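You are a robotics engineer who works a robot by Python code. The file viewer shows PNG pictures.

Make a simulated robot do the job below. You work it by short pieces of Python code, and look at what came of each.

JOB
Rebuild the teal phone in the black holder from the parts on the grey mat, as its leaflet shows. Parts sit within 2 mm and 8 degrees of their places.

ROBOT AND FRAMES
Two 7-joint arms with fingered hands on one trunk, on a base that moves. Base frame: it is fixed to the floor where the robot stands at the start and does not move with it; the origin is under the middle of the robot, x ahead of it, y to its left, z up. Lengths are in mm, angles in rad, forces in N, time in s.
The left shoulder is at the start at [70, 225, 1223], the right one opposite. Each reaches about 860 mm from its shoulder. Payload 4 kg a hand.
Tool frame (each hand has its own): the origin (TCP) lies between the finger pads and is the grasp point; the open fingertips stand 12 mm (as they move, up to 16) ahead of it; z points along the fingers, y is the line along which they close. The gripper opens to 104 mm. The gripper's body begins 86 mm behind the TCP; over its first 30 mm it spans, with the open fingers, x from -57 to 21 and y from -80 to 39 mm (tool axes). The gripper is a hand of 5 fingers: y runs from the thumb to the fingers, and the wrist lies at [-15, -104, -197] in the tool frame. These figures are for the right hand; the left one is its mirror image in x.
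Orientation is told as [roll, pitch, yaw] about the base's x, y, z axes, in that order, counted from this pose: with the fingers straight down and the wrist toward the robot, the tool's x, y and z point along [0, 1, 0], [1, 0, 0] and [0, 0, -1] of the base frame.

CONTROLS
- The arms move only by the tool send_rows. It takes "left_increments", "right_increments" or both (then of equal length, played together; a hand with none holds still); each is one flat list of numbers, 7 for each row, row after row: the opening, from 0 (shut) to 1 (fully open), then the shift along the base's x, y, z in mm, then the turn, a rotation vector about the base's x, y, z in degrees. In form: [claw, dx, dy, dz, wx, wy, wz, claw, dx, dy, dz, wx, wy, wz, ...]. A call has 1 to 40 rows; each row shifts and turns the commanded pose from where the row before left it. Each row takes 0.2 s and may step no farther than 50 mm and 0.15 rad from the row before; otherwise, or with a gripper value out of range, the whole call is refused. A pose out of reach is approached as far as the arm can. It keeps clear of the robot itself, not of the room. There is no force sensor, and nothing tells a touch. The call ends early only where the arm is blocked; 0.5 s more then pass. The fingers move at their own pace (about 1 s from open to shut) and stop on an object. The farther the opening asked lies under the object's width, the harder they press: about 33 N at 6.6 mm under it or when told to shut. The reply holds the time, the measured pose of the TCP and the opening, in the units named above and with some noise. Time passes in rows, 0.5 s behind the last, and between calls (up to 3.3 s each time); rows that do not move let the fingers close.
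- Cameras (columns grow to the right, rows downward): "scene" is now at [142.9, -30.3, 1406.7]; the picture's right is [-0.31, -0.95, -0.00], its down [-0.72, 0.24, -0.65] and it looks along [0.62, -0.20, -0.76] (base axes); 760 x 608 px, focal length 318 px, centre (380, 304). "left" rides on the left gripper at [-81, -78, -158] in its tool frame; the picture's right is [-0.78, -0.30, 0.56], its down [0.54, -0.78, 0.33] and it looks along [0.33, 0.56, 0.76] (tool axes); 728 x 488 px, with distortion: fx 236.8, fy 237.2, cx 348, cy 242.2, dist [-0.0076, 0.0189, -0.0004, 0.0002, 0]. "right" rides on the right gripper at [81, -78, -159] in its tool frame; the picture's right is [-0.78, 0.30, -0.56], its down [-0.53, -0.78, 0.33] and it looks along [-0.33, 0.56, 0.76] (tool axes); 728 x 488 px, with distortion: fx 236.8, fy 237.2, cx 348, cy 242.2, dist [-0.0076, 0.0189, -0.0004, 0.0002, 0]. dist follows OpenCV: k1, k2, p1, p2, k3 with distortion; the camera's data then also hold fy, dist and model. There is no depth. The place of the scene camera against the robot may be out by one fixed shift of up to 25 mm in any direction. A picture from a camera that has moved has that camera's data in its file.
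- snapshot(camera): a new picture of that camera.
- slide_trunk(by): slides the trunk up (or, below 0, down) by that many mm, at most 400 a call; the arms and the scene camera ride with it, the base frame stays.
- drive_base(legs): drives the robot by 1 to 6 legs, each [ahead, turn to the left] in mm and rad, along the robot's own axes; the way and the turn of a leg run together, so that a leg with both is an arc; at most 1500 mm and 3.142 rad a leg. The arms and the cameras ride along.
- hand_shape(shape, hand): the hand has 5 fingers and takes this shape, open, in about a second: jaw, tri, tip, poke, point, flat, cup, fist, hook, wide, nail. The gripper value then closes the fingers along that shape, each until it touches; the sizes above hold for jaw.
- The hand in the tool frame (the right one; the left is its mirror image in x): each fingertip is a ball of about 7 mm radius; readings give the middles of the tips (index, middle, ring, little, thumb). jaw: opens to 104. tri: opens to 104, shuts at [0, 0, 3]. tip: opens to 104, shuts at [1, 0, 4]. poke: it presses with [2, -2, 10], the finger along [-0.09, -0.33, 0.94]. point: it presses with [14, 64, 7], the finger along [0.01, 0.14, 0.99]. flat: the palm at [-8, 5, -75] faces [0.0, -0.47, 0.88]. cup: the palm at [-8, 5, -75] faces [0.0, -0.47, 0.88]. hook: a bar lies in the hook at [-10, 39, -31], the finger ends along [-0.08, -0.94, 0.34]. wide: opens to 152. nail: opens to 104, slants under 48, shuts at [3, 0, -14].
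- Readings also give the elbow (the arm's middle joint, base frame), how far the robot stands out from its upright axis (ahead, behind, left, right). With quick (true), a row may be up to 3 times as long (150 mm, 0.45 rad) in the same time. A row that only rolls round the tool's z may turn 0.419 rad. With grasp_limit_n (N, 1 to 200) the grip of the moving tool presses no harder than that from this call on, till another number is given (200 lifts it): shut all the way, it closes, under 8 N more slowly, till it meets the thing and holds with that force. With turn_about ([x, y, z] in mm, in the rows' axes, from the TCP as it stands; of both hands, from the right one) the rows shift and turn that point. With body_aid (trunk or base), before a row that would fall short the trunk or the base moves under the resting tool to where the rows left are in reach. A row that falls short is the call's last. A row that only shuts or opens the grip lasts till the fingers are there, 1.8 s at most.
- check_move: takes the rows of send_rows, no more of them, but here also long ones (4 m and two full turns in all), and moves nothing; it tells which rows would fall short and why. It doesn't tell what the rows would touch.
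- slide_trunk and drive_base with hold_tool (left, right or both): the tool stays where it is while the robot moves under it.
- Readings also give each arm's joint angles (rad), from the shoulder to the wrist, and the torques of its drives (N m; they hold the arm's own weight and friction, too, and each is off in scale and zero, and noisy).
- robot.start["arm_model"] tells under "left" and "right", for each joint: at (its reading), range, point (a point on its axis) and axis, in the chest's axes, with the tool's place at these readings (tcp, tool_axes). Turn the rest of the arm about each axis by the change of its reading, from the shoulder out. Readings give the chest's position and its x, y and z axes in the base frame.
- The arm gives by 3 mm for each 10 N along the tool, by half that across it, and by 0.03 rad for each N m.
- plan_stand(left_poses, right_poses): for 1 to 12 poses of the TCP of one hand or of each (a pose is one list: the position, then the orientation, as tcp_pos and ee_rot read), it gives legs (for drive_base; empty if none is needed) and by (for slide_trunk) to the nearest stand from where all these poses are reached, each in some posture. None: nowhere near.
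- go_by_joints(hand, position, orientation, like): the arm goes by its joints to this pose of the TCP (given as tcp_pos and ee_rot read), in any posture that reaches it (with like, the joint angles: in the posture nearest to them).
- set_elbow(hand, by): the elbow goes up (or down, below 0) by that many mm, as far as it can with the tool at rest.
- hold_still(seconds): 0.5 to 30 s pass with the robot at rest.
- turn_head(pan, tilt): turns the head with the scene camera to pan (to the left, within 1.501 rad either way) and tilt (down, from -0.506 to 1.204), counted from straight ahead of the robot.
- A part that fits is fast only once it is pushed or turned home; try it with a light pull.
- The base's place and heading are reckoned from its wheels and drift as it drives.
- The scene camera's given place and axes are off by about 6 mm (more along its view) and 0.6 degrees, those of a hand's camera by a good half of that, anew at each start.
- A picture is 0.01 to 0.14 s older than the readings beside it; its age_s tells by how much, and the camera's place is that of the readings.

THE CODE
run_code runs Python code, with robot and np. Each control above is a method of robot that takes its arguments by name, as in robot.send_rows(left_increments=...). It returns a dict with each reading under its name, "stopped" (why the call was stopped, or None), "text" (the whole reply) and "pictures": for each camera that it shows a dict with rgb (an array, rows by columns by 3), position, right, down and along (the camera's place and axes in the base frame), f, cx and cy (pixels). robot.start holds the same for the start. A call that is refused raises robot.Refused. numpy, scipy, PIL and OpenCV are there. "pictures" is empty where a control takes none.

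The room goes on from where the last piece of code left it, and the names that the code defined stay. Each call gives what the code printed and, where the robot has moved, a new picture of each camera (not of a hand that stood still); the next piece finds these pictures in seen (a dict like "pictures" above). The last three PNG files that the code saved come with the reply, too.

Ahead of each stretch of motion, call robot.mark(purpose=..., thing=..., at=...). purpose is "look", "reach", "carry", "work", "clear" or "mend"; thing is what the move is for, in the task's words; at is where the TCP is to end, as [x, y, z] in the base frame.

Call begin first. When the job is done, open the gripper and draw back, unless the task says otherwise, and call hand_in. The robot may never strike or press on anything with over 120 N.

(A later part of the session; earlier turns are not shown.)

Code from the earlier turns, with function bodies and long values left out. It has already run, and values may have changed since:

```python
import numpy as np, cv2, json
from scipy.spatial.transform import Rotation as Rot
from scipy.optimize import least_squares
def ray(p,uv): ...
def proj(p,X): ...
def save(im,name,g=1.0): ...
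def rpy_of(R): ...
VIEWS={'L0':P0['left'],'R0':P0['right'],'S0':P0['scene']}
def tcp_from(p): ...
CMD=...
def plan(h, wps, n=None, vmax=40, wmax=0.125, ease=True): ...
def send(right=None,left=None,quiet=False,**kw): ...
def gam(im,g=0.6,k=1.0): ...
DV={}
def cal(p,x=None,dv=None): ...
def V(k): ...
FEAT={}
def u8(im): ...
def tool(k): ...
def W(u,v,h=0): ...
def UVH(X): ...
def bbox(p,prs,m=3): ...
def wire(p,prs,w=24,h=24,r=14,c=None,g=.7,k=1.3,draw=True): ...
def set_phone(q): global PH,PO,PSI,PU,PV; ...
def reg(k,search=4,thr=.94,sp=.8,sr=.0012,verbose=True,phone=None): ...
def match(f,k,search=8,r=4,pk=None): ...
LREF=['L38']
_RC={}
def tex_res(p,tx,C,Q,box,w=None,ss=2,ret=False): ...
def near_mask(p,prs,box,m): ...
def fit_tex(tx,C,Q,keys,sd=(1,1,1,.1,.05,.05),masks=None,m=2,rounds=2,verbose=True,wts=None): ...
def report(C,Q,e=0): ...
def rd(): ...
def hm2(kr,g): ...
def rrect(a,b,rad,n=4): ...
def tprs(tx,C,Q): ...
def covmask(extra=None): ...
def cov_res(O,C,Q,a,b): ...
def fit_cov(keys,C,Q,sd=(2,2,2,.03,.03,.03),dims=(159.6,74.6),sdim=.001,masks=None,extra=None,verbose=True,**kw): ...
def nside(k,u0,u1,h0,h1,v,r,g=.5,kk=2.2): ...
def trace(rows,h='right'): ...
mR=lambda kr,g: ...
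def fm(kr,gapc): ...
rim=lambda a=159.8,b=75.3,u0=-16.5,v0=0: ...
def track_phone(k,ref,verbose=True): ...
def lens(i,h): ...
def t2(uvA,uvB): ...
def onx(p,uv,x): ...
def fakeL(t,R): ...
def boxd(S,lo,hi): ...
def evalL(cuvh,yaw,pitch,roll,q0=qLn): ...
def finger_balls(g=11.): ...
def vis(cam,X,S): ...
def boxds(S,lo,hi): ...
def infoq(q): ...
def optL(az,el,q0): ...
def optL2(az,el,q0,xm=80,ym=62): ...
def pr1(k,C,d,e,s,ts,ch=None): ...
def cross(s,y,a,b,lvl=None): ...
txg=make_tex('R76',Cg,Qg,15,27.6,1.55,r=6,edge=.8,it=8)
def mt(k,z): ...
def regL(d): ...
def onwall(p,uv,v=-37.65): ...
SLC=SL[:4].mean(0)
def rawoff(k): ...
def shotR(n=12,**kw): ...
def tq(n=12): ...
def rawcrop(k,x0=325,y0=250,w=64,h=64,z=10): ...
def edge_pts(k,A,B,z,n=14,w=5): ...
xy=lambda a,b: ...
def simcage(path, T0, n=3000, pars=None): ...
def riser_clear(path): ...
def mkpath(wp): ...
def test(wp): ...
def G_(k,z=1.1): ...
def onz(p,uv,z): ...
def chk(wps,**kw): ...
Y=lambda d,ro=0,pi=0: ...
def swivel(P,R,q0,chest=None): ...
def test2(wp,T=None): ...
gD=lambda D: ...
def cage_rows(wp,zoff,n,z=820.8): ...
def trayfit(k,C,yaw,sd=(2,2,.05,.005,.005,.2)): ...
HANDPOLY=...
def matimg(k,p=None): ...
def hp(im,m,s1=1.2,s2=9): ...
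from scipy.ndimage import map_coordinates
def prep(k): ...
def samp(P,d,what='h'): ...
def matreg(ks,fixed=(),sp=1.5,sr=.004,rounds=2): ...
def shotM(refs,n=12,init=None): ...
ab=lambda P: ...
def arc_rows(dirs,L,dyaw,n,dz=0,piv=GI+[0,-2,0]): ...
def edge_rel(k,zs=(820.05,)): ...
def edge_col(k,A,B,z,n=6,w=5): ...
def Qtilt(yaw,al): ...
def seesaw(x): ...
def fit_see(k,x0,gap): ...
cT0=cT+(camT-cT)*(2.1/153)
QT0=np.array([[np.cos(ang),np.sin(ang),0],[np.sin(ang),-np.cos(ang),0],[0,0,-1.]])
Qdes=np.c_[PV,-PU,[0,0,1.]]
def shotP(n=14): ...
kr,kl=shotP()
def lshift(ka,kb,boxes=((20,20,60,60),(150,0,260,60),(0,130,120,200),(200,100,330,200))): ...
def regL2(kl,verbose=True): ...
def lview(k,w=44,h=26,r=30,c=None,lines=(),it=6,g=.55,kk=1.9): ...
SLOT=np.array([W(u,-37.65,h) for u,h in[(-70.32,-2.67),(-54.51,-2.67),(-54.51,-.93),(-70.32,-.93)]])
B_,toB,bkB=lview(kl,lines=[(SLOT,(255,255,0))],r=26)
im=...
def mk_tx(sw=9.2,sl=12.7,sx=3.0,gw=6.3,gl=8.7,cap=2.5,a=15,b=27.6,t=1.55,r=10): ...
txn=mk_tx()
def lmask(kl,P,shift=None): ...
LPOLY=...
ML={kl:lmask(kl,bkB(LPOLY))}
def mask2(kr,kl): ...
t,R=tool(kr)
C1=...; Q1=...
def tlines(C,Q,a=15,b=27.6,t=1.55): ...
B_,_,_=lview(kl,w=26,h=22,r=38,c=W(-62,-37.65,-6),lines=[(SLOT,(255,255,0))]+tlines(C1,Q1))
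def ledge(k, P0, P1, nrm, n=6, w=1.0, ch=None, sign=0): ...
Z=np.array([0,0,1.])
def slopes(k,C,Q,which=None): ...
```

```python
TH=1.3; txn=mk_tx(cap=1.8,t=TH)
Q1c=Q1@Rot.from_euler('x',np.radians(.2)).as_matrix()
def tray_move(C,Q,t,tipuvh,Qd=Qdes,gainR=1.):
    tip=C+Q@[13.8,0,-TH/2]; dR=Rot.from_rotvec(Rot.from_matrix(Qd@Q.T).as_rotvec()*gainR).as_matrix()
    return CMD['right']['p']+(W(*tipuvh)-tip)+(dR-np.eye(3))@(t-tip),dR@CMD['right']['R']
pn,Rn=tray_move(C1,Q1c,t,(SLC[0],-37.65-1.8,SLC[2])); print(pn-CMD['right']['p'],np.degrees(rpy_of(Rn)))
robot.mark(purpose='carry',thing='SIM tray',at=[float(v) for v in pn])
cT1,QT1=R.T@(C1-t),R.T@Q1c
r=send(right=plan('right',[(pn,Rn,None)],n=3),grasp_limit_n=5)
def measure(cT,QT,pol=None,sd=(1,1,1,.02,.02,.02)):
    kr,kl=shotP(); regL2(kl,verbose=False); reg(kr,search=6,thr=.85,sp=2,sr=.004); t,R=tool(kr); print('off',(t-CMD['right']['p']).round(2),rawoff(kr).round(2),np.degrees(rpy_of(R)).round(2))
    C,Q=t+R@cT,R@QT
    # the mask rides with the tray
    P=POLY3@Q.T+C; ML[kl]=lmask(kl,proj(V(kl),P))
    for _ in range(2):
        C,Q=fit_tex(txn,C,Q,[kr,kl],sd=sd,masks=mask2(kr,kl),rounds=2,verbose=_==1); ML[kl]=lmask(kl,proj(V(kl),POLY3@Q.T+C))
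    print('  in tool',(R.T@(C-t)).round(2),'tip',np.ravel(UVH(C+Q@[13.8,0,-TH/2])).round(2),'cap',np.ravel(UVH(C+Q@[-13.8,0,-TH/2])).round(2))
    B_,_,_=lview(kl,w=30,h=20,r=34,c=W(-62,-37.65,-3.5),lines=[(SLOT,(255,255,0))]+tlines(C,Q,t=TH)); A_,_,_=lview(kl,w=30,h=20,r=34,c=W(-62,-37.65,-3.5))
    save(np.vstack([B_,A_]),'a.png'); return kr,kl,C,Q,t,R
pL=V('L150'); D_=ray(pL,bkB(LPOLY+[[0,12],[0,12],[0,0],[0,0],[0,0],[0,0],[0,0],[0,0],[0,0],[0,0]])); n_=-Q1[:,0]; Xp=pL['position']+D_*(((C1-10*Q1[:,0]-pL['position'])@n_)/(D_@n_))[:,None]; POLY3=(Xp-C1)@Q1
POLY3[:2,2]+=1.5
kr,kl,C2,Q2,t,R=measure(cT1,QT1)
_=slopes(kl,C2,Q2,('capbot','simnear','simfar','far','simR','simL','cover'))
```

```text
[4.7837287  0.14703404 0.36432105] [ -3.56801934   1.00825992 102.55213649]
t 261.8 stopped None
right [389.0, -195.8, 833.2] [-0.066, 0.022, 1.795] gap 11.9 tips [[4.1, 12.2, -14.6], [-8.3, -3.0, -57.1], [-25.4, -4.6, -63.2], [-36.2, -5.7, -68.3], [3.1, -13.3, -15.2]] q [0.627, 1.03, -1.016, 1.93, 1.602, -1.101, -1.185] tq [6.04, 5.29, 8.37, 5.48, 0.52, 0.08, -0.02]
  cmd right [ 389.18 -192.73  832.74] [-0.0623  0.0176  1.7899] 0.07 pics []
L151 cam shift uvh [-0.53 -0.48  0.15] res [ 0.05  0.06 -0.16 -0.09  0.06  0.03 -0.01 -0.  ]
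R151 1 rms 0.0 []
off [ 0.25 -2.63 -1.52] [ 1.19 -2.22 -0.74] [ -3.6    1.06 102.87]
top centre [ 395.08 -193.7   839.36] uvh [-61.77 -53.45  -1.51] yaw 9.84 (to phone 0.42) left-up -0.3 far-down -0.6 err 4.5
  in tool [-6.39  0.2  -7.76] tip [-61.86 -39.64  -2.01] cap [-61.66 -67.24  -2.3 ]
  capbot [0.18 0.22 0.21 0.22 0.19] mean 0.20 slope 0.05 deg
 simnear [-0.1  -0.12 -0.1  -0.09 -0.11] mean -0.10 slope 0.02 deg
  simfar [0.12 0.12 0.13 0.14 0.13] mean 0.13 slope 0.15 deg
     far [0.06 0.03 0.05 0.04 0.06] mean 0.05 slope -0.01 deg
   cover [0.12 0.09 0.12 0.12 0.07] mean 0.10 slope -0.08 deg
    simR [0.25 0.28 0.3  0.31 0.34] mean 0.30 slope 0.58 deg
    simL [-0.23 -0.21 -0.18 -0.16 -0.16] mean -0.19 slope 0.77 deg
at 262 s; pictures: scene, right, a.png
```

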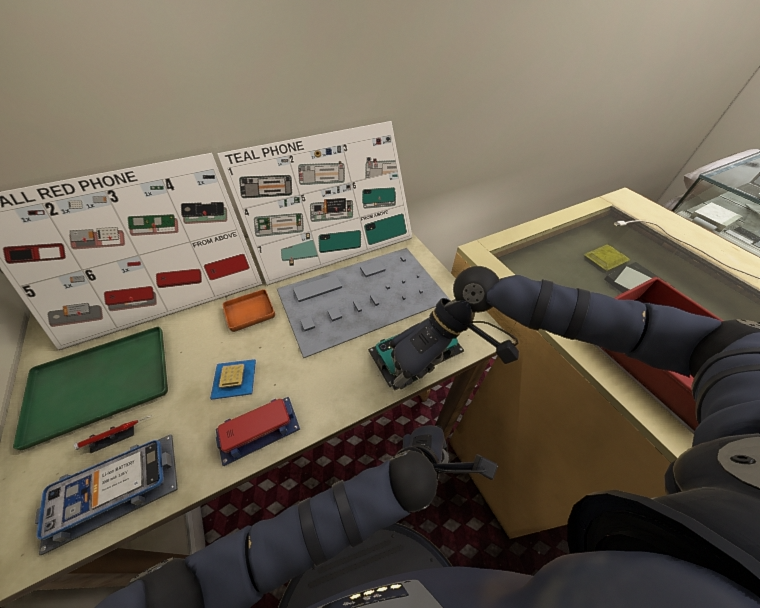

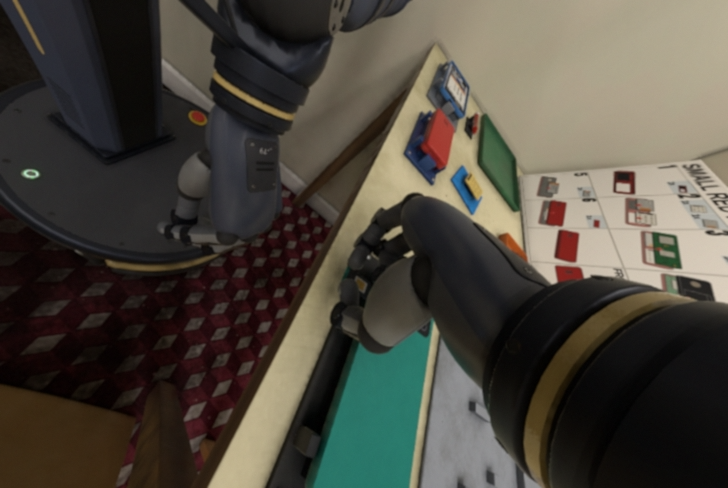

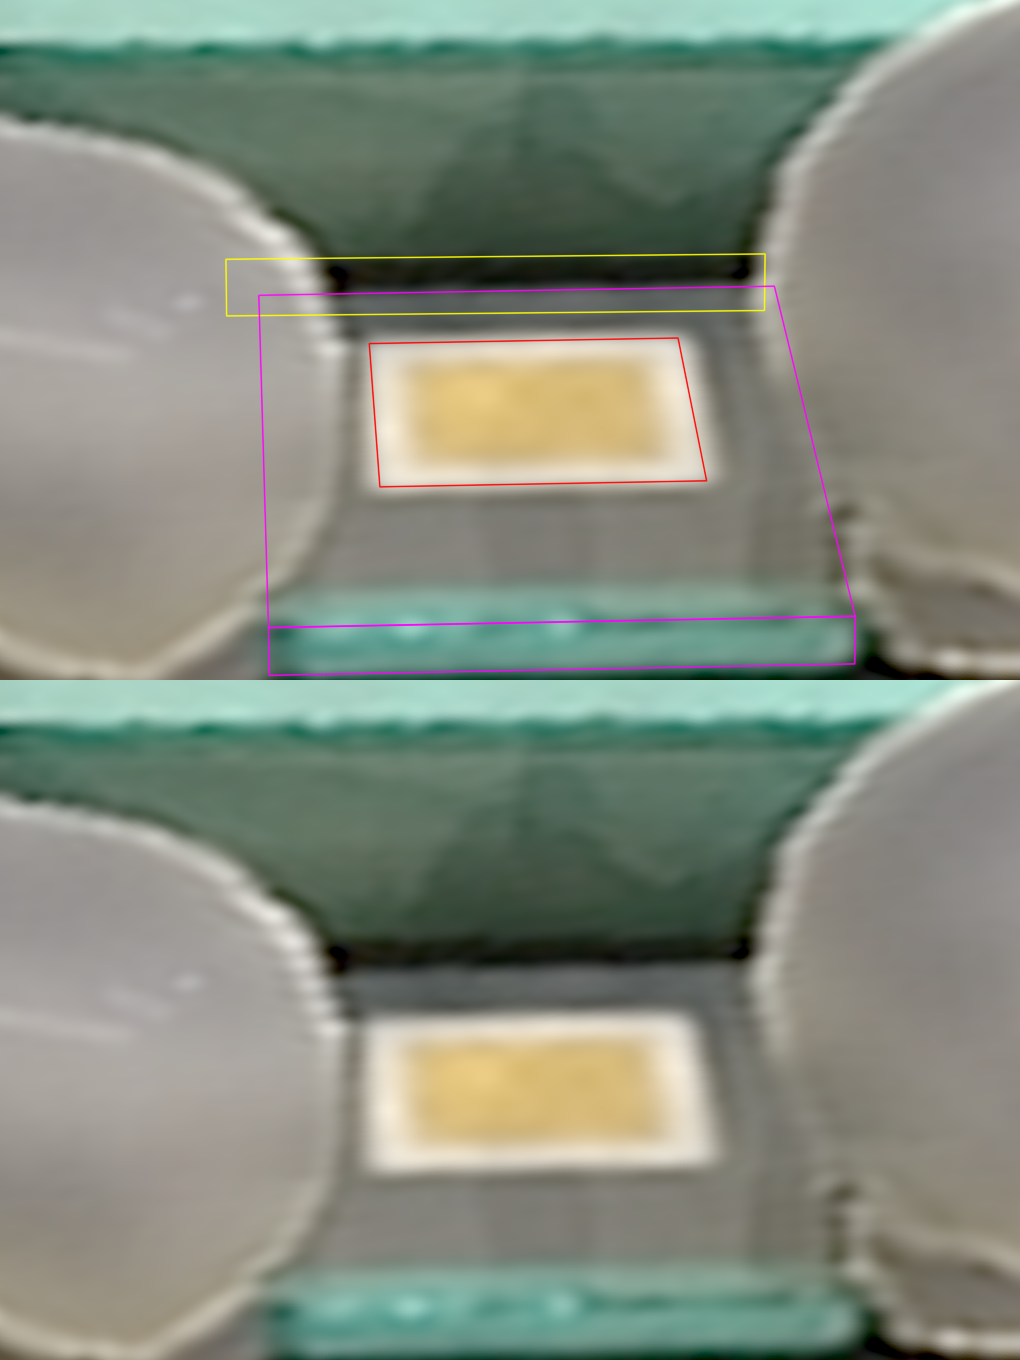

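```python
def step(du,dv,dh,n=2,rv=(0,0,0),g=None,lim=5):
    d=PU*du+PV*dv+Z*dh; g=CMD['right']['g'] if g is None else g
    return send(right=[[g,*(d/n),*(np.array(rv)/n)]]*n,grasp_limit_n=lim)
cT2,QT2=R.T@(C2-t),R.T@Q2
robot.mark(purpose='carry',thing='SIM tray',at=[float(v) for v in CMD['right']['p']+PV*1.5])
r=step(-.6,1.5,.3)
kr,kl,C3,Q3,t,R=measure(cT2,QT2)
_=slopes(kl,C3,Q3,('capbot','simnear','simfar','far','simR','simL','cover'))
```

```text
t 262.3 stopped None
right [388.7, -193.3, 835.2] [-0.066, 0.02, 1.795] gap 11.9 tips [[4.1, 12.2, -14.6], [-8.3, -3.0, -57.1], [-25.4, -4.6, -63.2], [-36.2, -5.7, -68.3], [3.1, -13.3, -15.2]] q [0.63, 1.026, -1.016, 1.93, 1.602, -1.103, -1.182] tq [5.62, 5.15, 8.55, 6.05, 0.47, 0.08, 0.13]
  cmd right [ 390.56 -191.9   833.04] [-0.0623  0.0176  1.7899] 0.07 pics []
L152 cam shift uvh [-0.51 -0.55  0.17] res [ 0.02  0.04  0.02 -0.07  0.02  0.05 -0.06 -0.02]
R152 no features
off [-0.7  -1.6   0.89] [-0.7  -1.6   0.89] [ -3.72   1.02 102.89]
top centre [ 395.72 -191.71  842.63] uvh [-63.63 -52.49   1.77] yaw 11.88 (to phone 2.46) left-up 0.4 far-down 3.8 err 11.0
  in tool [-6.67  0.28 -8.29] tip [-64.23 -38.78   0.2 ] cap [-63.05 -66.29   2.03]
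  capbot [ 0.22 -0.49 -0.39 -0.52  0.74] mean -0.09 slope 2.24 deg
 simnear [0.56 0.63 0.62 0.61 0.6 ] mean 0.60 slope 0.23 deg
  simfar [-0.33 -0.37 -0.24 -0.32 -0.3 ] mean -0.31 slope 0.40 deg
code294:7: RuntimeWarning: invalid value encountered in scalar divide
  j0=np.argmax(d[4:-4])+4; ww=np.clip(d-.6*d[j0],0,None); ww[np.abs(s-s[j0])>.6*w]=0; out.append((ww*s).sum()/ww.sum())
     far [ nan  nan  nan 0.77  nan] mean nan slope nan deg
   cover [0.15 0.13 0.12 0.09 0.05] mean 0.11 slope -0.31 deg
    simR [ 0.79  0.8   0.83 -0.79 -0.75] mean 0.18 slope -13.37 deg
    simL [ 0.74  0.8   0.83 -0.48 -0.6 ] mean 0.26 slope -16.21 deg
at 262 s; pictures: scene, a.png
```

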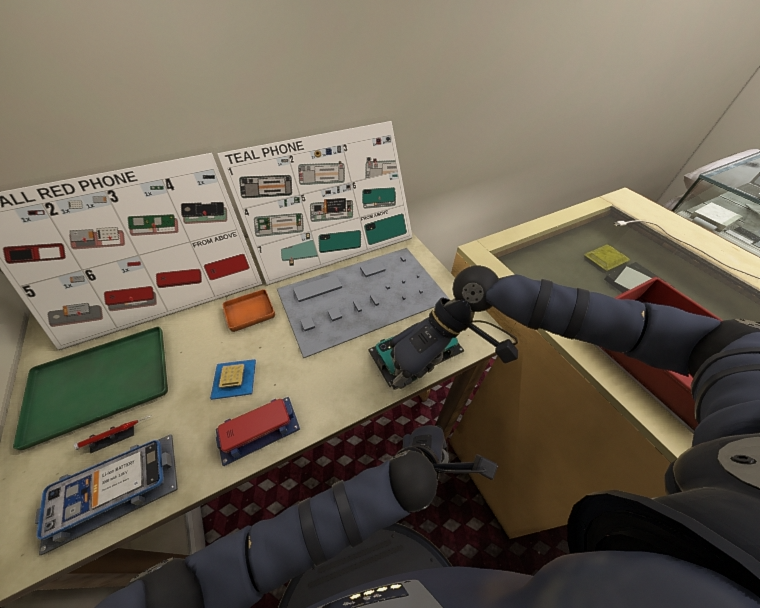

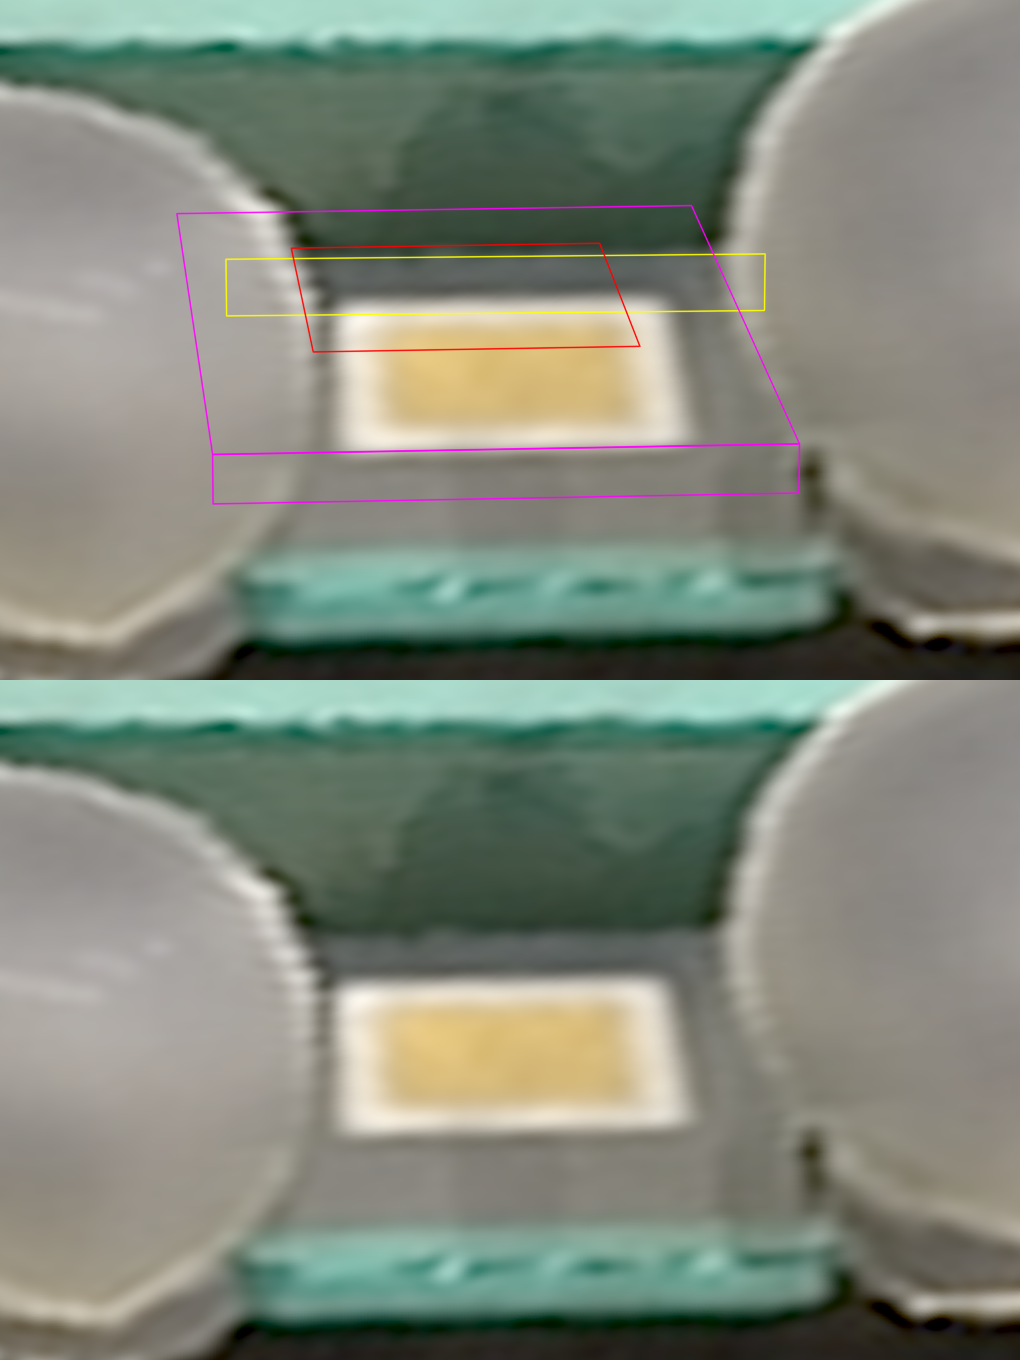

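```python
def line_obs(k):
    p=V(k); O=[]; tn=lambda I:I[...,1]-I[...,0]
    for v,h,nr,u0,u1,ch,sg in[(37.3,5.55,PV,-25,60,tn,-1),(-37.3,5.55,PV,0,60,lambda I:I.mean(2),1)]:
        n=8; o=ledge(k,W(u0,v,h),W(u1,v,h),nr,n=n,w=2.5,ch=ch,sign=sg)
        for j in range(n):
            X=W(u0+(u1-u0)*(j+.5)/n,v+o[j],h); O.append((v,h,proj(p,X)[0]))
    return O
PATCH=[((292,432,326,470),0.),((408,120,466,196),-10.),((455,170,496,225),-16.),((436,70,480,130),-8.),((366,256,380,270),-16.4),((478,120,536,215),-20.),((462,392,492,428),-14.)]
def regR2(k,ref,verbose=True):
    p0=V(ref); DV[k]=DV[ref].copy(); t0,_=tcp_from(VIEWS[ref]); t1,_=tcp_from(VIEWS[k]); DV[k][:3]+=(VIEWS[k]['cmd']['p']-VIEWS[ref]['cmd']['p'])-(t1-t0)
    f_=lambda z:(lambda a:cv2.GaussianBlur(a,(0,0),.8)-cv2.GaussianBlur(a,(0,0),4))(np.log(VIEWS[z]['rgb'].mean(2)+8).astype(np.float32))
    A,B=f_(ref),f_(k); Xs=[];Us=[]
    for X,hs in PX:
        c=proj(p0,X)[0]; x0,y0=int(c[0]-hs),int(c[1]-hs)
        if x0<0 or y0<0 or y0+2*hs>487 or cv2.pointPolygonTest(HANDPOLY,(float(c[0]),float(c[1])),True)>-hs*.6 and hs>7: continue
        c=np.array([x0+hs-.5,y0+hs-.5]); X=onz(p0,c,X[2]); d0=proj(V(k),X)[0]-c; Wm=np.array([[1,0,x0+d0[0]],[0,1,y0+d0[1]]],np.float32)
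        try: cc,Wm=cv2.findTransformECC(A[y0:y0+2*hs,x0:x0+2*hs].copy(),B,Wm,cv2.MOTION_TRANSLATION,(3,100,1e-6),None,1)
        except Exception: continue
        if cc>.85: Xs.append(X); Us.append(c+Wm[:,2]-[x0,y0])
    Xs=np.array(Xs);Us=np.array(Us); d0=DV[k].copy()
    for rd in range(2):
        O=line_obs(k); Oref=LREF
        def f(d):
            p=cal(VIEWS[k],None,d); e=[(np.ravel(UVH(onz(p,uv,W(0,0,h)[2])))[1]-v-LB[v>0])/.15 for v,h,uv in O]
            return np.r_[((proj(p,Xs)-Us)/.12).ravel(),e,(d-d0)[:3]/1.5,(d[3:]-d0[3:])/.002]
        s=least_squares(f,DV[k],loss='soft_l1',x_scale=[1,1,1,.003,.003,.003]); DV[k]=s.x
    t,R=tool(k)
    if verbose: print(k,len(Xs),'patch rms',(np.sqrt((s.fun[:2*len(Xs)]**2).mean())*.12).round(2),'edges',(s.fun[2*len(Xs):-6]*.15).round(1),'off uvh',np.array([(t-VIEWS[k]['cmd']['p'])@e for e in(PU,PV,Z)]).round(2))
p0=V('R150'); PX=[(onz(p0,((a+c)/2,(b+d)/2),W(0,0,h)[2]),int(min(c-a,d-b)/2)) for (a,b,c,d),h in PATCH]; print([(np.ravel(UVH(X)).round(0),hs) for X,hs in PX])
for z in['R150','R151']:
    O=line_obs(z); print(z,np.array([np.ravel(UVH(onz(V(z),uv,W(0,0,h)[2])))[1] for v,h,uv in O]).round(2))
for z in['R124','R126','R127']:
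    try: O=line_obs(z); print(z,np.array([np.ravel(UVH(onz(V(z),uv,W(0,0,h)[2])))[1] for v,h,uv in O]).round(2))
    except Exception as e: print(z,e)
```

```text
[(array([ 41., -44.,   0.]), 17), (array([-333.,  -15.,  -10.]), 29), (array([-355.,   92.,  -16.]), 20), (array([-586.,  -10.,   -8.]), 22), (array([-100.,  -43.,  -16.]), 7), (array([-602.,  201.,  -20.]), 29), (array([-41., 124., -14.]), 15)]
R150 [ 36.38  36.54  36.68  36.85  36.99  37.69  39.42  39.68 -37.39 -37.32
 -37.18 -37.13 -37.08 -37.01 -36.85 -35.49]
R151 [ 35.78  35.91  35.94  36.04  36.19  36.3   37.63  39.44 -37.77 -37.75
 -37.62 -37.53 -37.51 -37.5  -37.27 -36.89]
R124 [ 38.54  39.18    nan  39.61  39.13    nan  35.41  37.66 -39.23 -37.78
 -39.2  -39.59 -39.33 -39.37 -35.24 -39.06]
R126 [ 38.35  37.87  37.92  38.19  35.01  38.96  35.21  37.84 -39.54    nan
 -36.57    nan -39.22 -36.62 -36.57 -39.75]
R127 [ 36.46  35.04  36.82  38.04  39.2     nan  39.72  36.87 -37.68    nan
 -38.64    nan -34.89 -37.15 -39.5     nan]
at 262 s; pictures: none, as the robot has not moved
```

```python
def fitL(kl,C,Q,dv,sd=(.02,.02,.02)):
    # left view only; depth (v) taken from the moves
    C=C+PV*dv; v0=np.ravel(UVH(C))[1]; p=V(kl); d=np.zeros(5); sc=np.array([1,1,*sd])
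    po=lambda d:(C+PU*d[0]+Z*d[1],Q@Rot.from_rotvec(d[2:]*sc[2:]).as_matrix())
    for rd in range(4):
        _RC.clear(); C_,Q_=po(d); prs=tprs(txn,C_,Q_); b=np.array(bbox(p,prs,3)); M=lmask(kl,proj(p,POLY3@Q_.T+C_))
        M=M*lmask(kl,proj(p,np.array([W(-80,-37.65,-1.5),W(-45,-37.65,-1.5),W(-45,-37.65,-25),W(-80,-37.65,-25)])))
        w=near_mask(p,prs,b,2)*M[b[1]:b[3],b[0]:b[2]]
        f=lambda d:np.r_[tex_res(p,txn,*po(d),b,w)/4,d[2:]*2]; st=np.array([.06,.06,.2,.2,.2])
        jac=lambda d:np.stack([(f(d+np.eye(5)[j]*st[j])-f(d-np.eye(5)[j]*st[j]))/(2*st[j]) for j in range(5)],1)
        s=least_squares(f,d,jac,loss='soft_l1',f_scale=1.5,max_nfev=12); d=s.x
    C_,Q_=po(d); report(C_,Q_,np.sqrt((s.fun**2).sum()/(3*w.sum()))*4); print('  tip',np.ravel(UVH(C_+Q_@[13.8,0,-TH/2])).round(2),'cap',np.ravel(UVH(C_+Q_@[-13.8,0,-TH/2])).round(2))
    B_,_,_=lview(kl,w=34,h=19,r=34,c=W(-62,-37.65,-2.5),lines=[(SLOT,(255,255,0))]+tlines(C_,Q_,t=TH)); A_,_,_=lview(kl,w=34,h=19,r=34,c=W(-62,-37.65,-2.5))
    save(np.vstack([B_,A_]),'a.png'); return C_,Q_
C2b,Q2b=fitL('L151',C2,Q2,0)
C3,Q3=fitL('L152',C2b+PU*-.6+Z*.6,Q2b,1.5)
_=slopes('L152',C3,Q3,('capbot','simnear','simfar','far','simR','simL','cover','capL','capR'))
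LB={True:-.45,False:-.3}; LREF=None
def line_obs(k):
    p=V(k); O=[]; tn=lambda I:I[...,1]-I[...,0]
    for v,h,nr,u0,u1,ch,sg in[(37.3,5.55,PV,-25,25,tn,-1),(-37.3,5.55,PV,0,45,lambda I:I.mean(2),1)]:
        n=4; o=ledge(k,W(u0,v,h),W(u1,v,h),nr,n=n,w=2.5,ch=ch,sign=sg)
        for j in range(n):
            if np.isfinite(o[j]): X=W(u0+(u1-u0)*(j+.5)/n,v+o[j],h); O.append((v,h,proj(p,X)[0]))
    return O
for z in['R150','R151','R152']: regR2(z,'R150' if z!='R152' else 'R151')
```

```text
top centre [ 395.09 -193.72  839.35] uvh [-61.75 -53.45  -1.51] yaw 9.49 (to phone 0.07) left-up -0.5 far-down -0.6 err 4.8
  tip [-61.76 -39.64  -2.03] cap [-61.72 -67.24  -2.3 ]
top centre [ 396.45 -192.8   839.93] uvh [-62.43 -51.95  -0.94] yaw 9.81 (to phone 0.39) left-up -0.5 far-down -0.6 err 5.4
  tip [-62.52 -38.14  -1.43] cap [-62.33 -65.74  -1.74]
  capbot [0.18 0.21 0.21 0.18 0.18] mean 0.19 slope -0.07 deg
 simnear [-0.08 -0.09 -0.1  -0.08 -0.1 ] mean -0.09 slope -0.13 deg
  simfar [0.13 0.15 0.13 0.14 0.14] mean 0.14 slope 0.00 deg
     far [0.05 0.04 0.04 0.01 0.05] mean 0.04 slope -0.13 deg
   cover [0.15 0.13 0.12 0.09 0.05] mean 0.11 slope -0.31 deg
    simR [0.26 0.29 0.27 0.3  0.31] mean 0.29 slope 0.30 deg
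    simL [-0.28 -0.28 -0.24 -0.21 -0.25] mean -0.25 slope 0.55 deg
    capR [ 0.01  0.03  0.06  0.04 -0.02] mean 0.02 slope -2.04 deg
    capL [0.2  0.21 0.22 0.22 0.2 ] mean 0.21 slope 0.21 deg
R150 5 patch rms 0.07 edges [-0.4 -0.2 -0.   0.2  0.1  0.3  0.4  0.5] off uvh [ 2.19 -0.59 -0.59]
R151 3 patch rms 0.54 edges [-0.3 -0.1  0.1  0.3 -0.   0.1  0.2  0.2] off uvh [ 3.18 -0.78 -0.49]
R152 6 patch rms 0.27 edges [-0.3 -0.2 -0.   0.2 -0.1  0.   0.1  0.2] off uvh [ 3.02 -1.37 -0.26]
at 262 s; pictures: a.png
```

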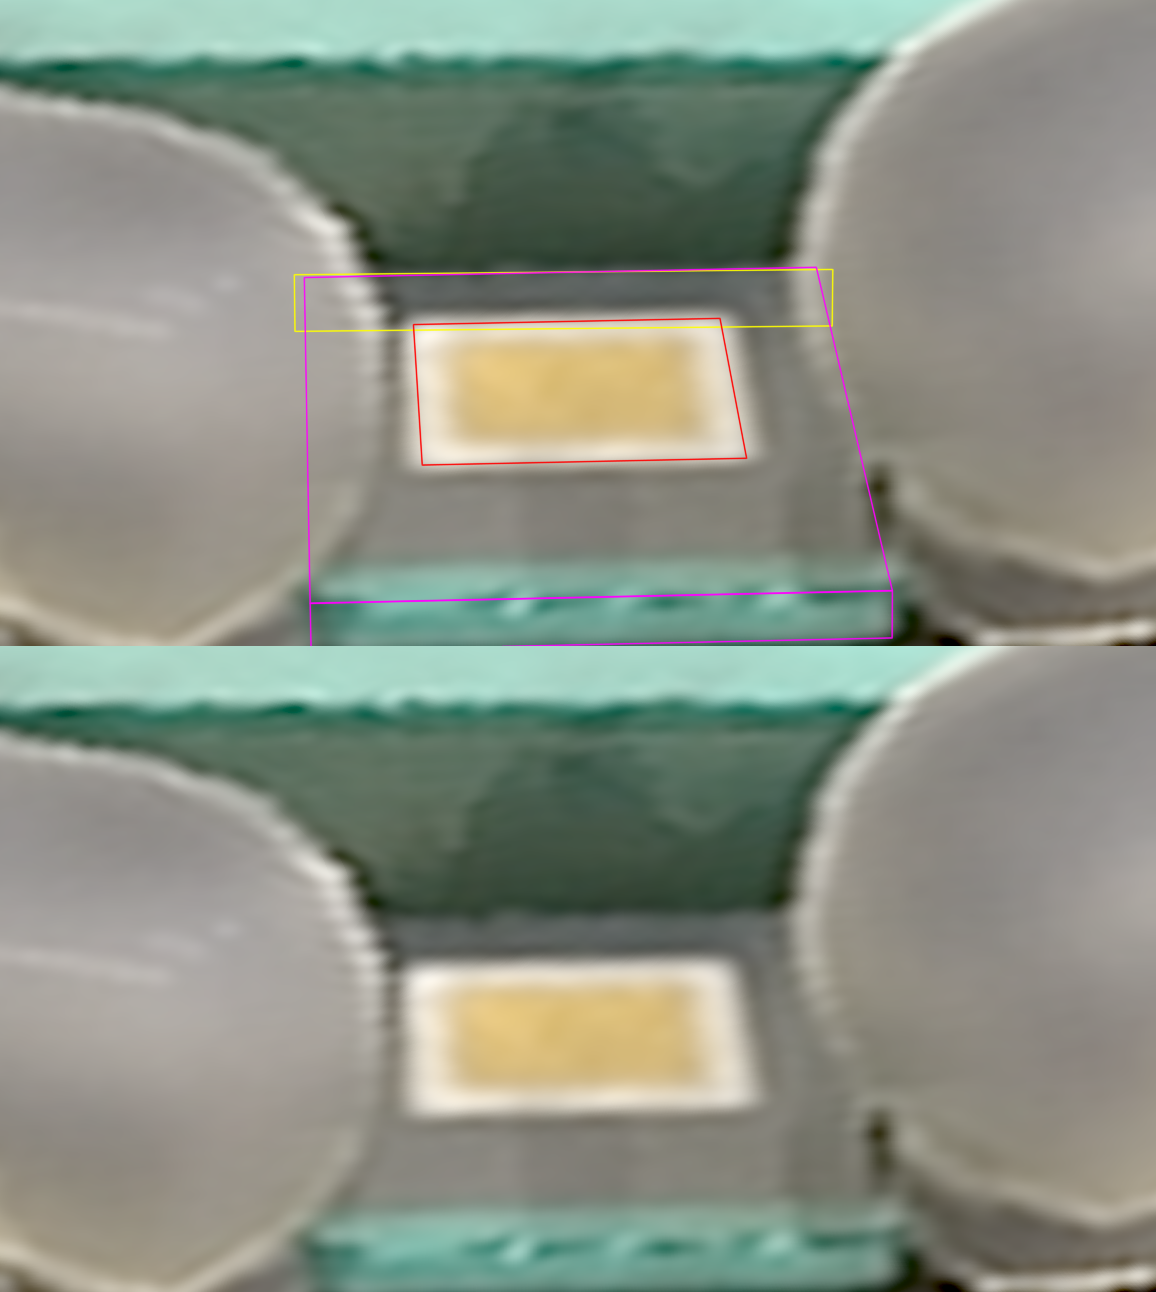

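```python
r=step(0.0,.6,-.48)
kr,kl=shotP(); regL2(kl,verbose=False); regR2(kr,'R152')
C4,Q4=fitL(kl,C3+Z*-.45,Q3,.6)
_=slopes(kl,C4,Q4,('capbot','simnear','simfar','far','simR','simL','cover'))
```

```text
t 263.3 stopped None
right [391.4, -193.9, 834.0] [-0.066, 0.019, 1.789] gap 11.9 tips [[4.1, 12.2, -14.6], [-8.3, -3.0, -57.1], [-25.4, -4.6, -63.2], [-36.2, -5.7, -68.3], [3.1, -13.3, -15.2]] q [0.628, 1.025, -1.014, 1.927, 1.6, -1.101, -1.176] tq [5.33, 6.32, 8.96, 5.84, 0.44, 0.17, 0.08]
  cmd right [ 391.15 -191.8   832.56] [-0.0623  0.0176  1.7899] 0.07 pics []
L153 cam shift uvh [-0.48 -0.49  0.17] res [ 0.01  0.   -0.02 -0.1   0.03  0.06 -0.01  0.03]
R153 5 patch rms 0.36 edges [-0.1 -0.1  0.1  0.3 -0.2 -0.1  0.1  0.1] off uvh [ 3.   -0.97  0.24]
top centre [ 397.03 -192.6   839.78] uvh [-62.53 -51.35  -1.08] yaw 9.40 (to phone -0.02) left-up -0.3 far-down -0.6 err 4.9
  tip [-62.53 -37.54  -1.59] cap [-62.53 -65.14  -1.87]
  capbot [0.15 0.2  0.21 0.2  0.23] mean 0.20 slope 0.35 deg
 simnear [-0.11 -0.11 -0.11 -0.09 -0.09] mean -0.10 slope 0.18 deg
  simfar [0.11 0.13 0.12 0.12 0.13] mean 0.12 slope 0.09 deg
     far [-0.4  -0.36 -0.36 -0.36 -0.36] mean -0.37 slope 0.25 deg
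   cover [0.16 0.16 0.15 0.12 0.08] mean 0.13 slope -0.27 deg
    simR [0.27 0.26 0.27 0.26 0.3 ] mean 0.27 slope 0.16 deg
    simL [-0.26 -0.25 -0.25 -0.25 -0.25] mean -0.25 slope 0.14 deg
at 263 s; pictures: scene, a.png
```

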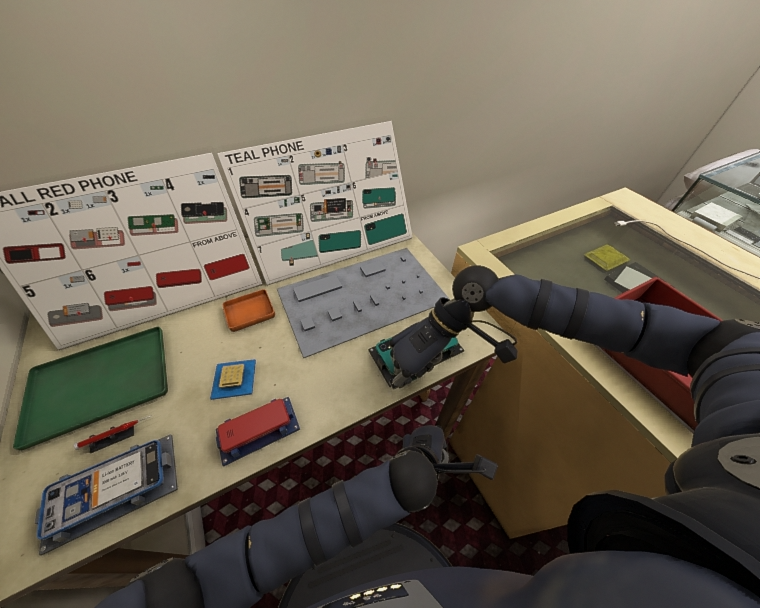

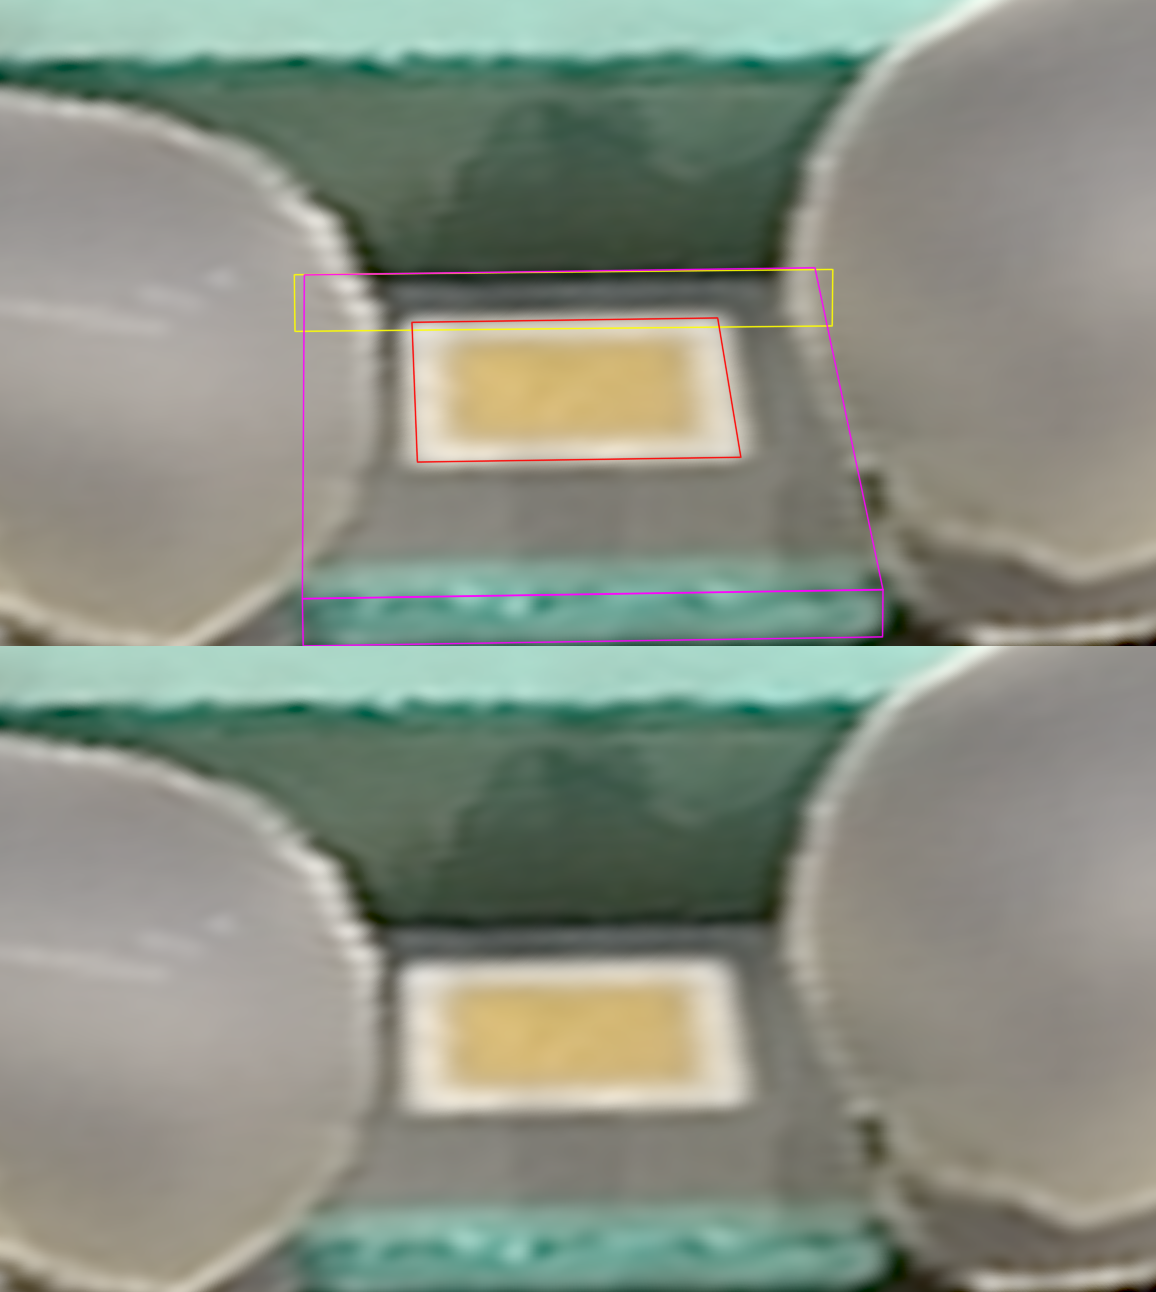

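```python
C4=C4+PV*1.2+Z*-.37
robot.mark(purpose='work',thing='SIM tray',at=[float(v) for v in CMD['right']['p']+PV*5])
r=step(0.08,5,.05,n=3)
kr,kl=shotP(); regL2(kl,verbose=False); regR2(kr,'R153')
C5,Q5=fitL(kl,C4,Q4,5)
_=slopes(kl,C5,Q5,('capbot','simnear','simR','simL','cover'))
im,_,_=lview(kl,w=90,h=50,r=13,c=W(-55,-37.65,3)); save(im,'b.png')
```

```text
t 264.1 stopped None
right [395.6, -193.6, 833.1] [-0.065, 0.019, 1.787] gap 11.9 tips [[4.1, 12.2, -14.6], [-8.3, -3.0, -57.1], [-25.4, -4.6, -63.2], [-36.2, -5.7, -68.3], [3.1, -13.3, -15.2]] q [0.635, 1.014, -1.014, 1.911, 1.602, -1.108, -1.182] tq [6.08, 5.47, 8.46, 5.64, 0.44, 0.1, -0.01]
  cmd right [ 396.1  -191.06  832.61] [-0.0623  0.0176  1.7899] 0.07 pics []
L154 cam shift uvh [-0.52 -0.58  0.22] res [-0.01  0.   -0.05 -0.01  0.02 -0.02  0.04  0.03]
R154 5 patch rms 0.09 edges [-0.3 -0.1  0.   0.3 -0.3 -0.1 -0.   0. ] off uvh [ 2.92 -1.59 -0.1 ]
top centre [ 403.18 -191.79  838.89] uvh [-62.33 -45.15  -1.97] yaw 9.30 (to phone -0.12) left-up -0.1 far-down -0.6 err 4.5
  tip [-62.3  -31.34  -2.47] cap [-62.36 -58.94  -2.77]
  capbot [0.03 0.08 0.1  0.12 0.1 ] mean 0.08 slope 0.42 deg
 simnear [-0.08 -0.1  -0.08 -0.08 -0.07] mean -0.08 slope 0.14 deg
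   cover [0.21 0.18 0.15 0.15 0.16] mean 0.17 slope -0.14 deg
    simR [0.31 0.34 0.35 0.37 0.39] mean 0.35 slope 0.56 deg
    simL [-0.31 -0.31 -0.31 -0.3  -0.3 ] mean -0.31 slope 0.11 deg
at 264 s; pictures: scene, right, a.png, b.png
```

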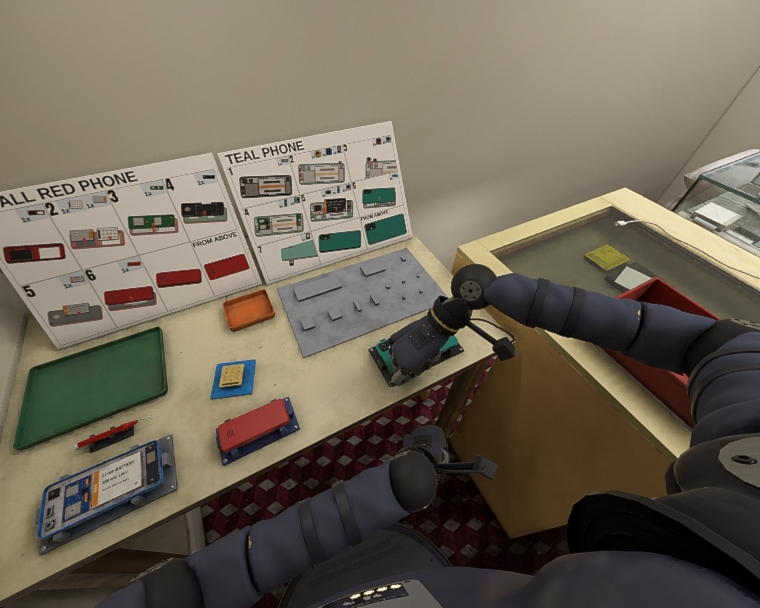

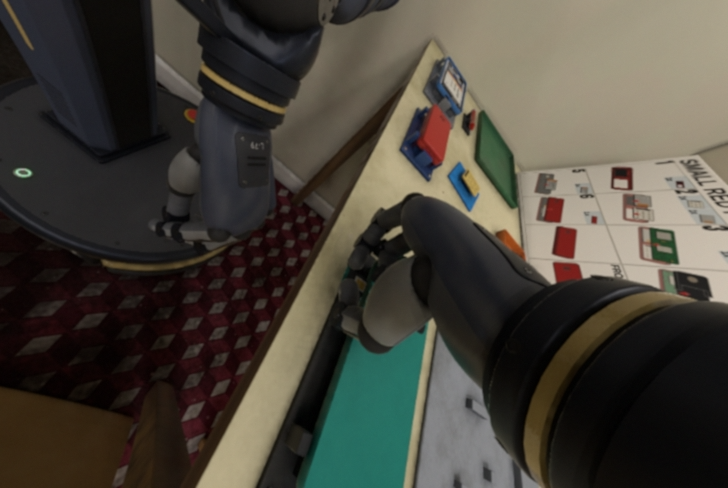

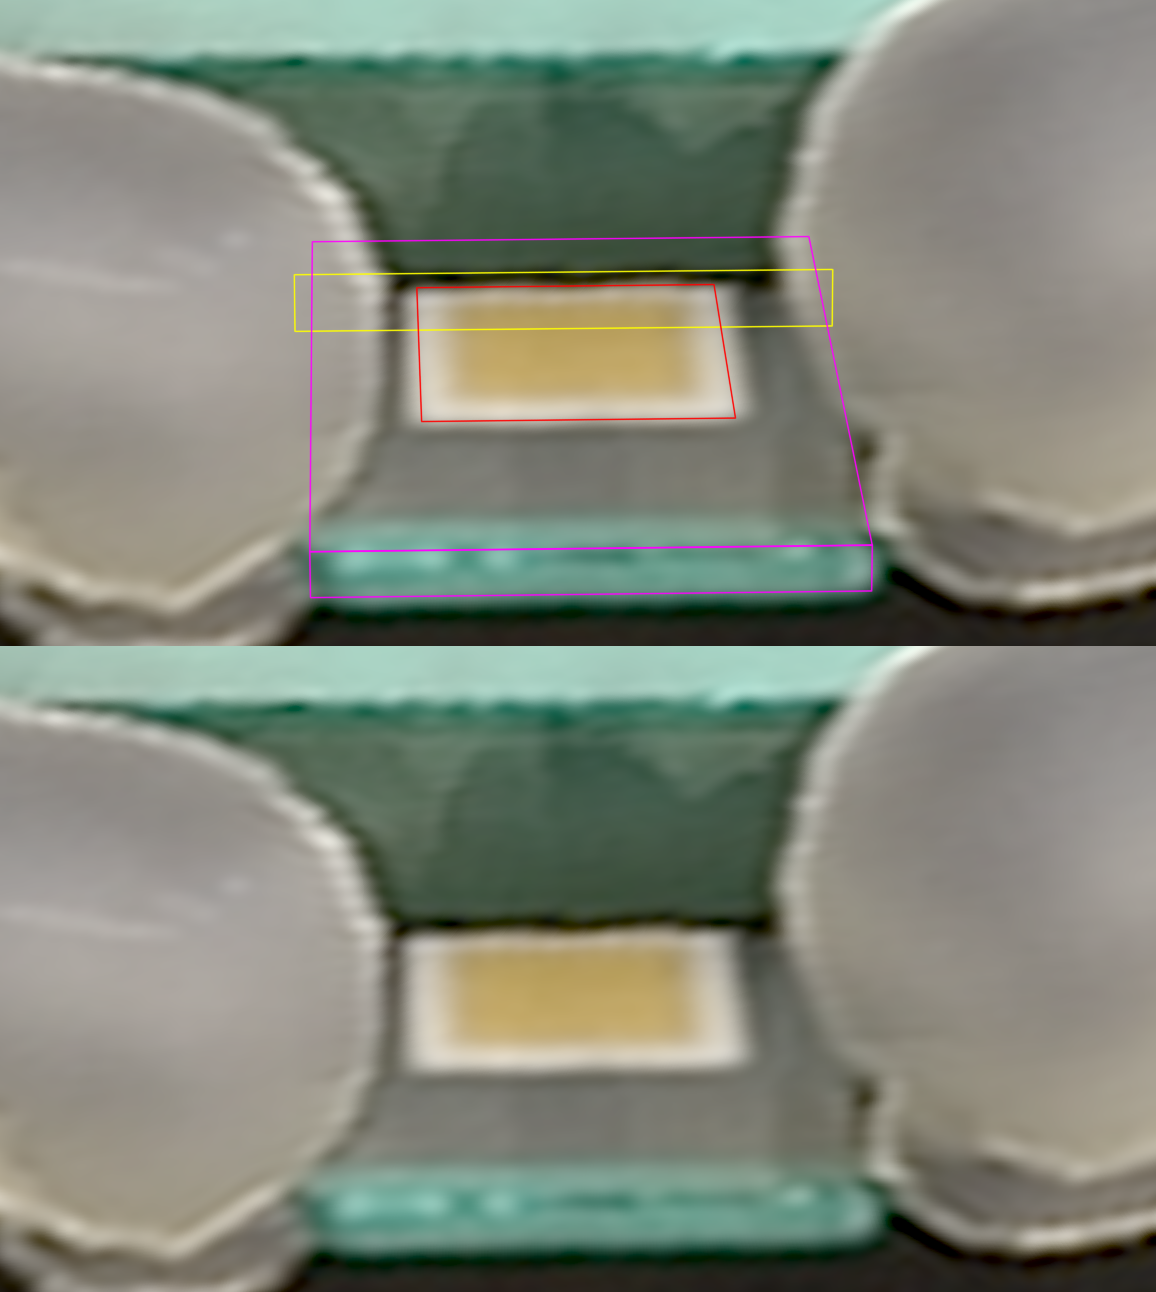

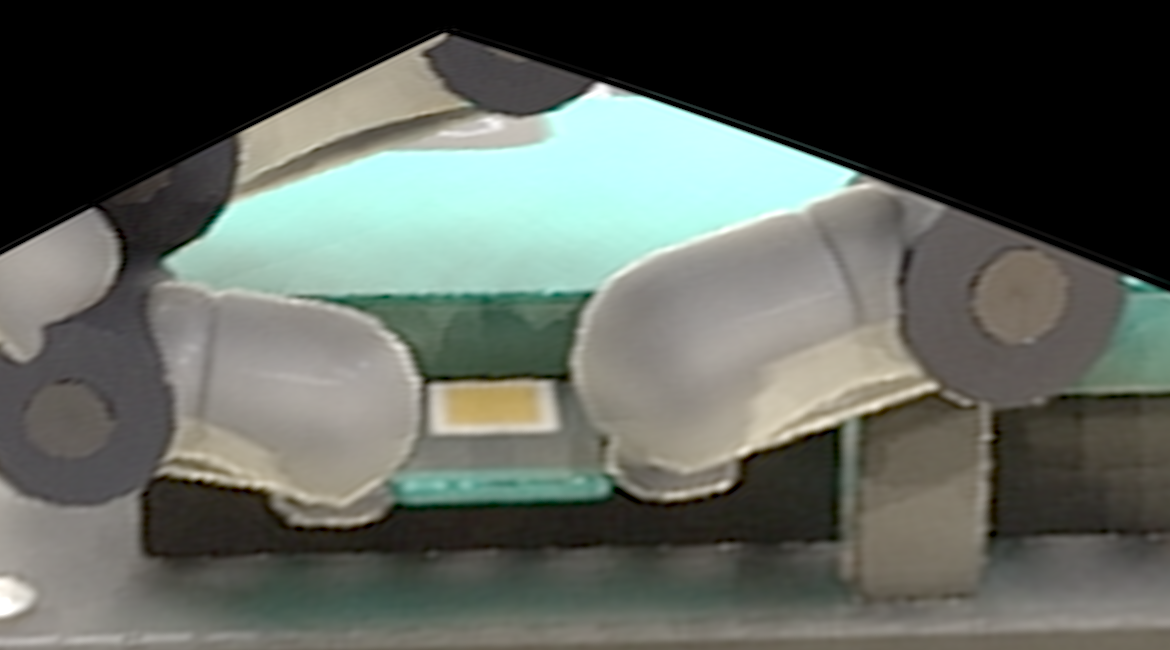

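```python
C5=C5+PV*-.6+Z*.18
robot.mark(purpose='work',thing='SIM tray',at=[float(v) for v in CMD['right']['p']+PV*7.3])
r=step(0.0,7.3,.4,n=4)
kr,kl=shotP(); regL2(kl,verbose=False); regR2(kr,'R154')
C6,Q6=fitL(kl,C5+Z*.3,Q5,7.3,sd=(.005,.005,.005))
_=slopes(kl,C6,Q6,('capbot','cover','capL','capR'))
im,_,_=lview(kl,w=90,h=50,r=13,c=W(-55,-37.65,3)); save(im,'b.png')
```

```text
t 265.2 stopped None
right [402.8, -191.6, 833.9] [-0.065, 0.019, 1.787] gap 11.9 tips [[4.1, 12.2, -14.6], [-8.3, -3.0, -57.1], [-25.4, -4.6, -63.2], [-36.2, -5.7, -68.3], [3.1, -13.3, -15.2]] q [0.649, 0.995, -1.012, 1.887, 1.606, -1.121, -1.185] tq [6.06, 5.44, 8.74, 5.17, 0.47, 0.14, -0.01]
  cmd right [ 403.3  -189.86  833.01] [-0.0623  0.0176  1.7899] 0.07 pics []
L155 cam shift uvh [-0.55 -0.49  0.19] res [ 0.01  0.02 -0.1   0.04  0.03 -0.05  0.03 -0.  ]
R155 5 patch rms 0.12 edges [-0.2 -0.   0.1  0.3 -0.3 -0.3 -0.1 -0.1] off uvh [ 2.8  -1.52  0.16]
top centre [ 409.77 -190.6   839.56] uvh [-62.43 -38.45  -1.31] yaw 9.35 (to phone -0.06) left-up -0.3 far-down -1.0 err 3.5
  tip [-62.41 -24.64  -1.72] cap [-62.44 -52.24  -2.19]
  capbot [0.12 0.16 0.16 0.16 0.21] mean 0.16 slope 0.38 deg
   cover [0.83 0.22 0.18 0.16 0.13] mean 0.31 slope -1.81 deg
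    capR [ 0.06  0.07  0.05 -0.02 -0.1 ] mean 0.01 slope -15.04 deg
    capL [ 0.03 -0.   -0.02  0.02  0.06] mean 0.02 slope 3.06 deg
at 265 s; pictures: scene, right, a.png, b.png
```

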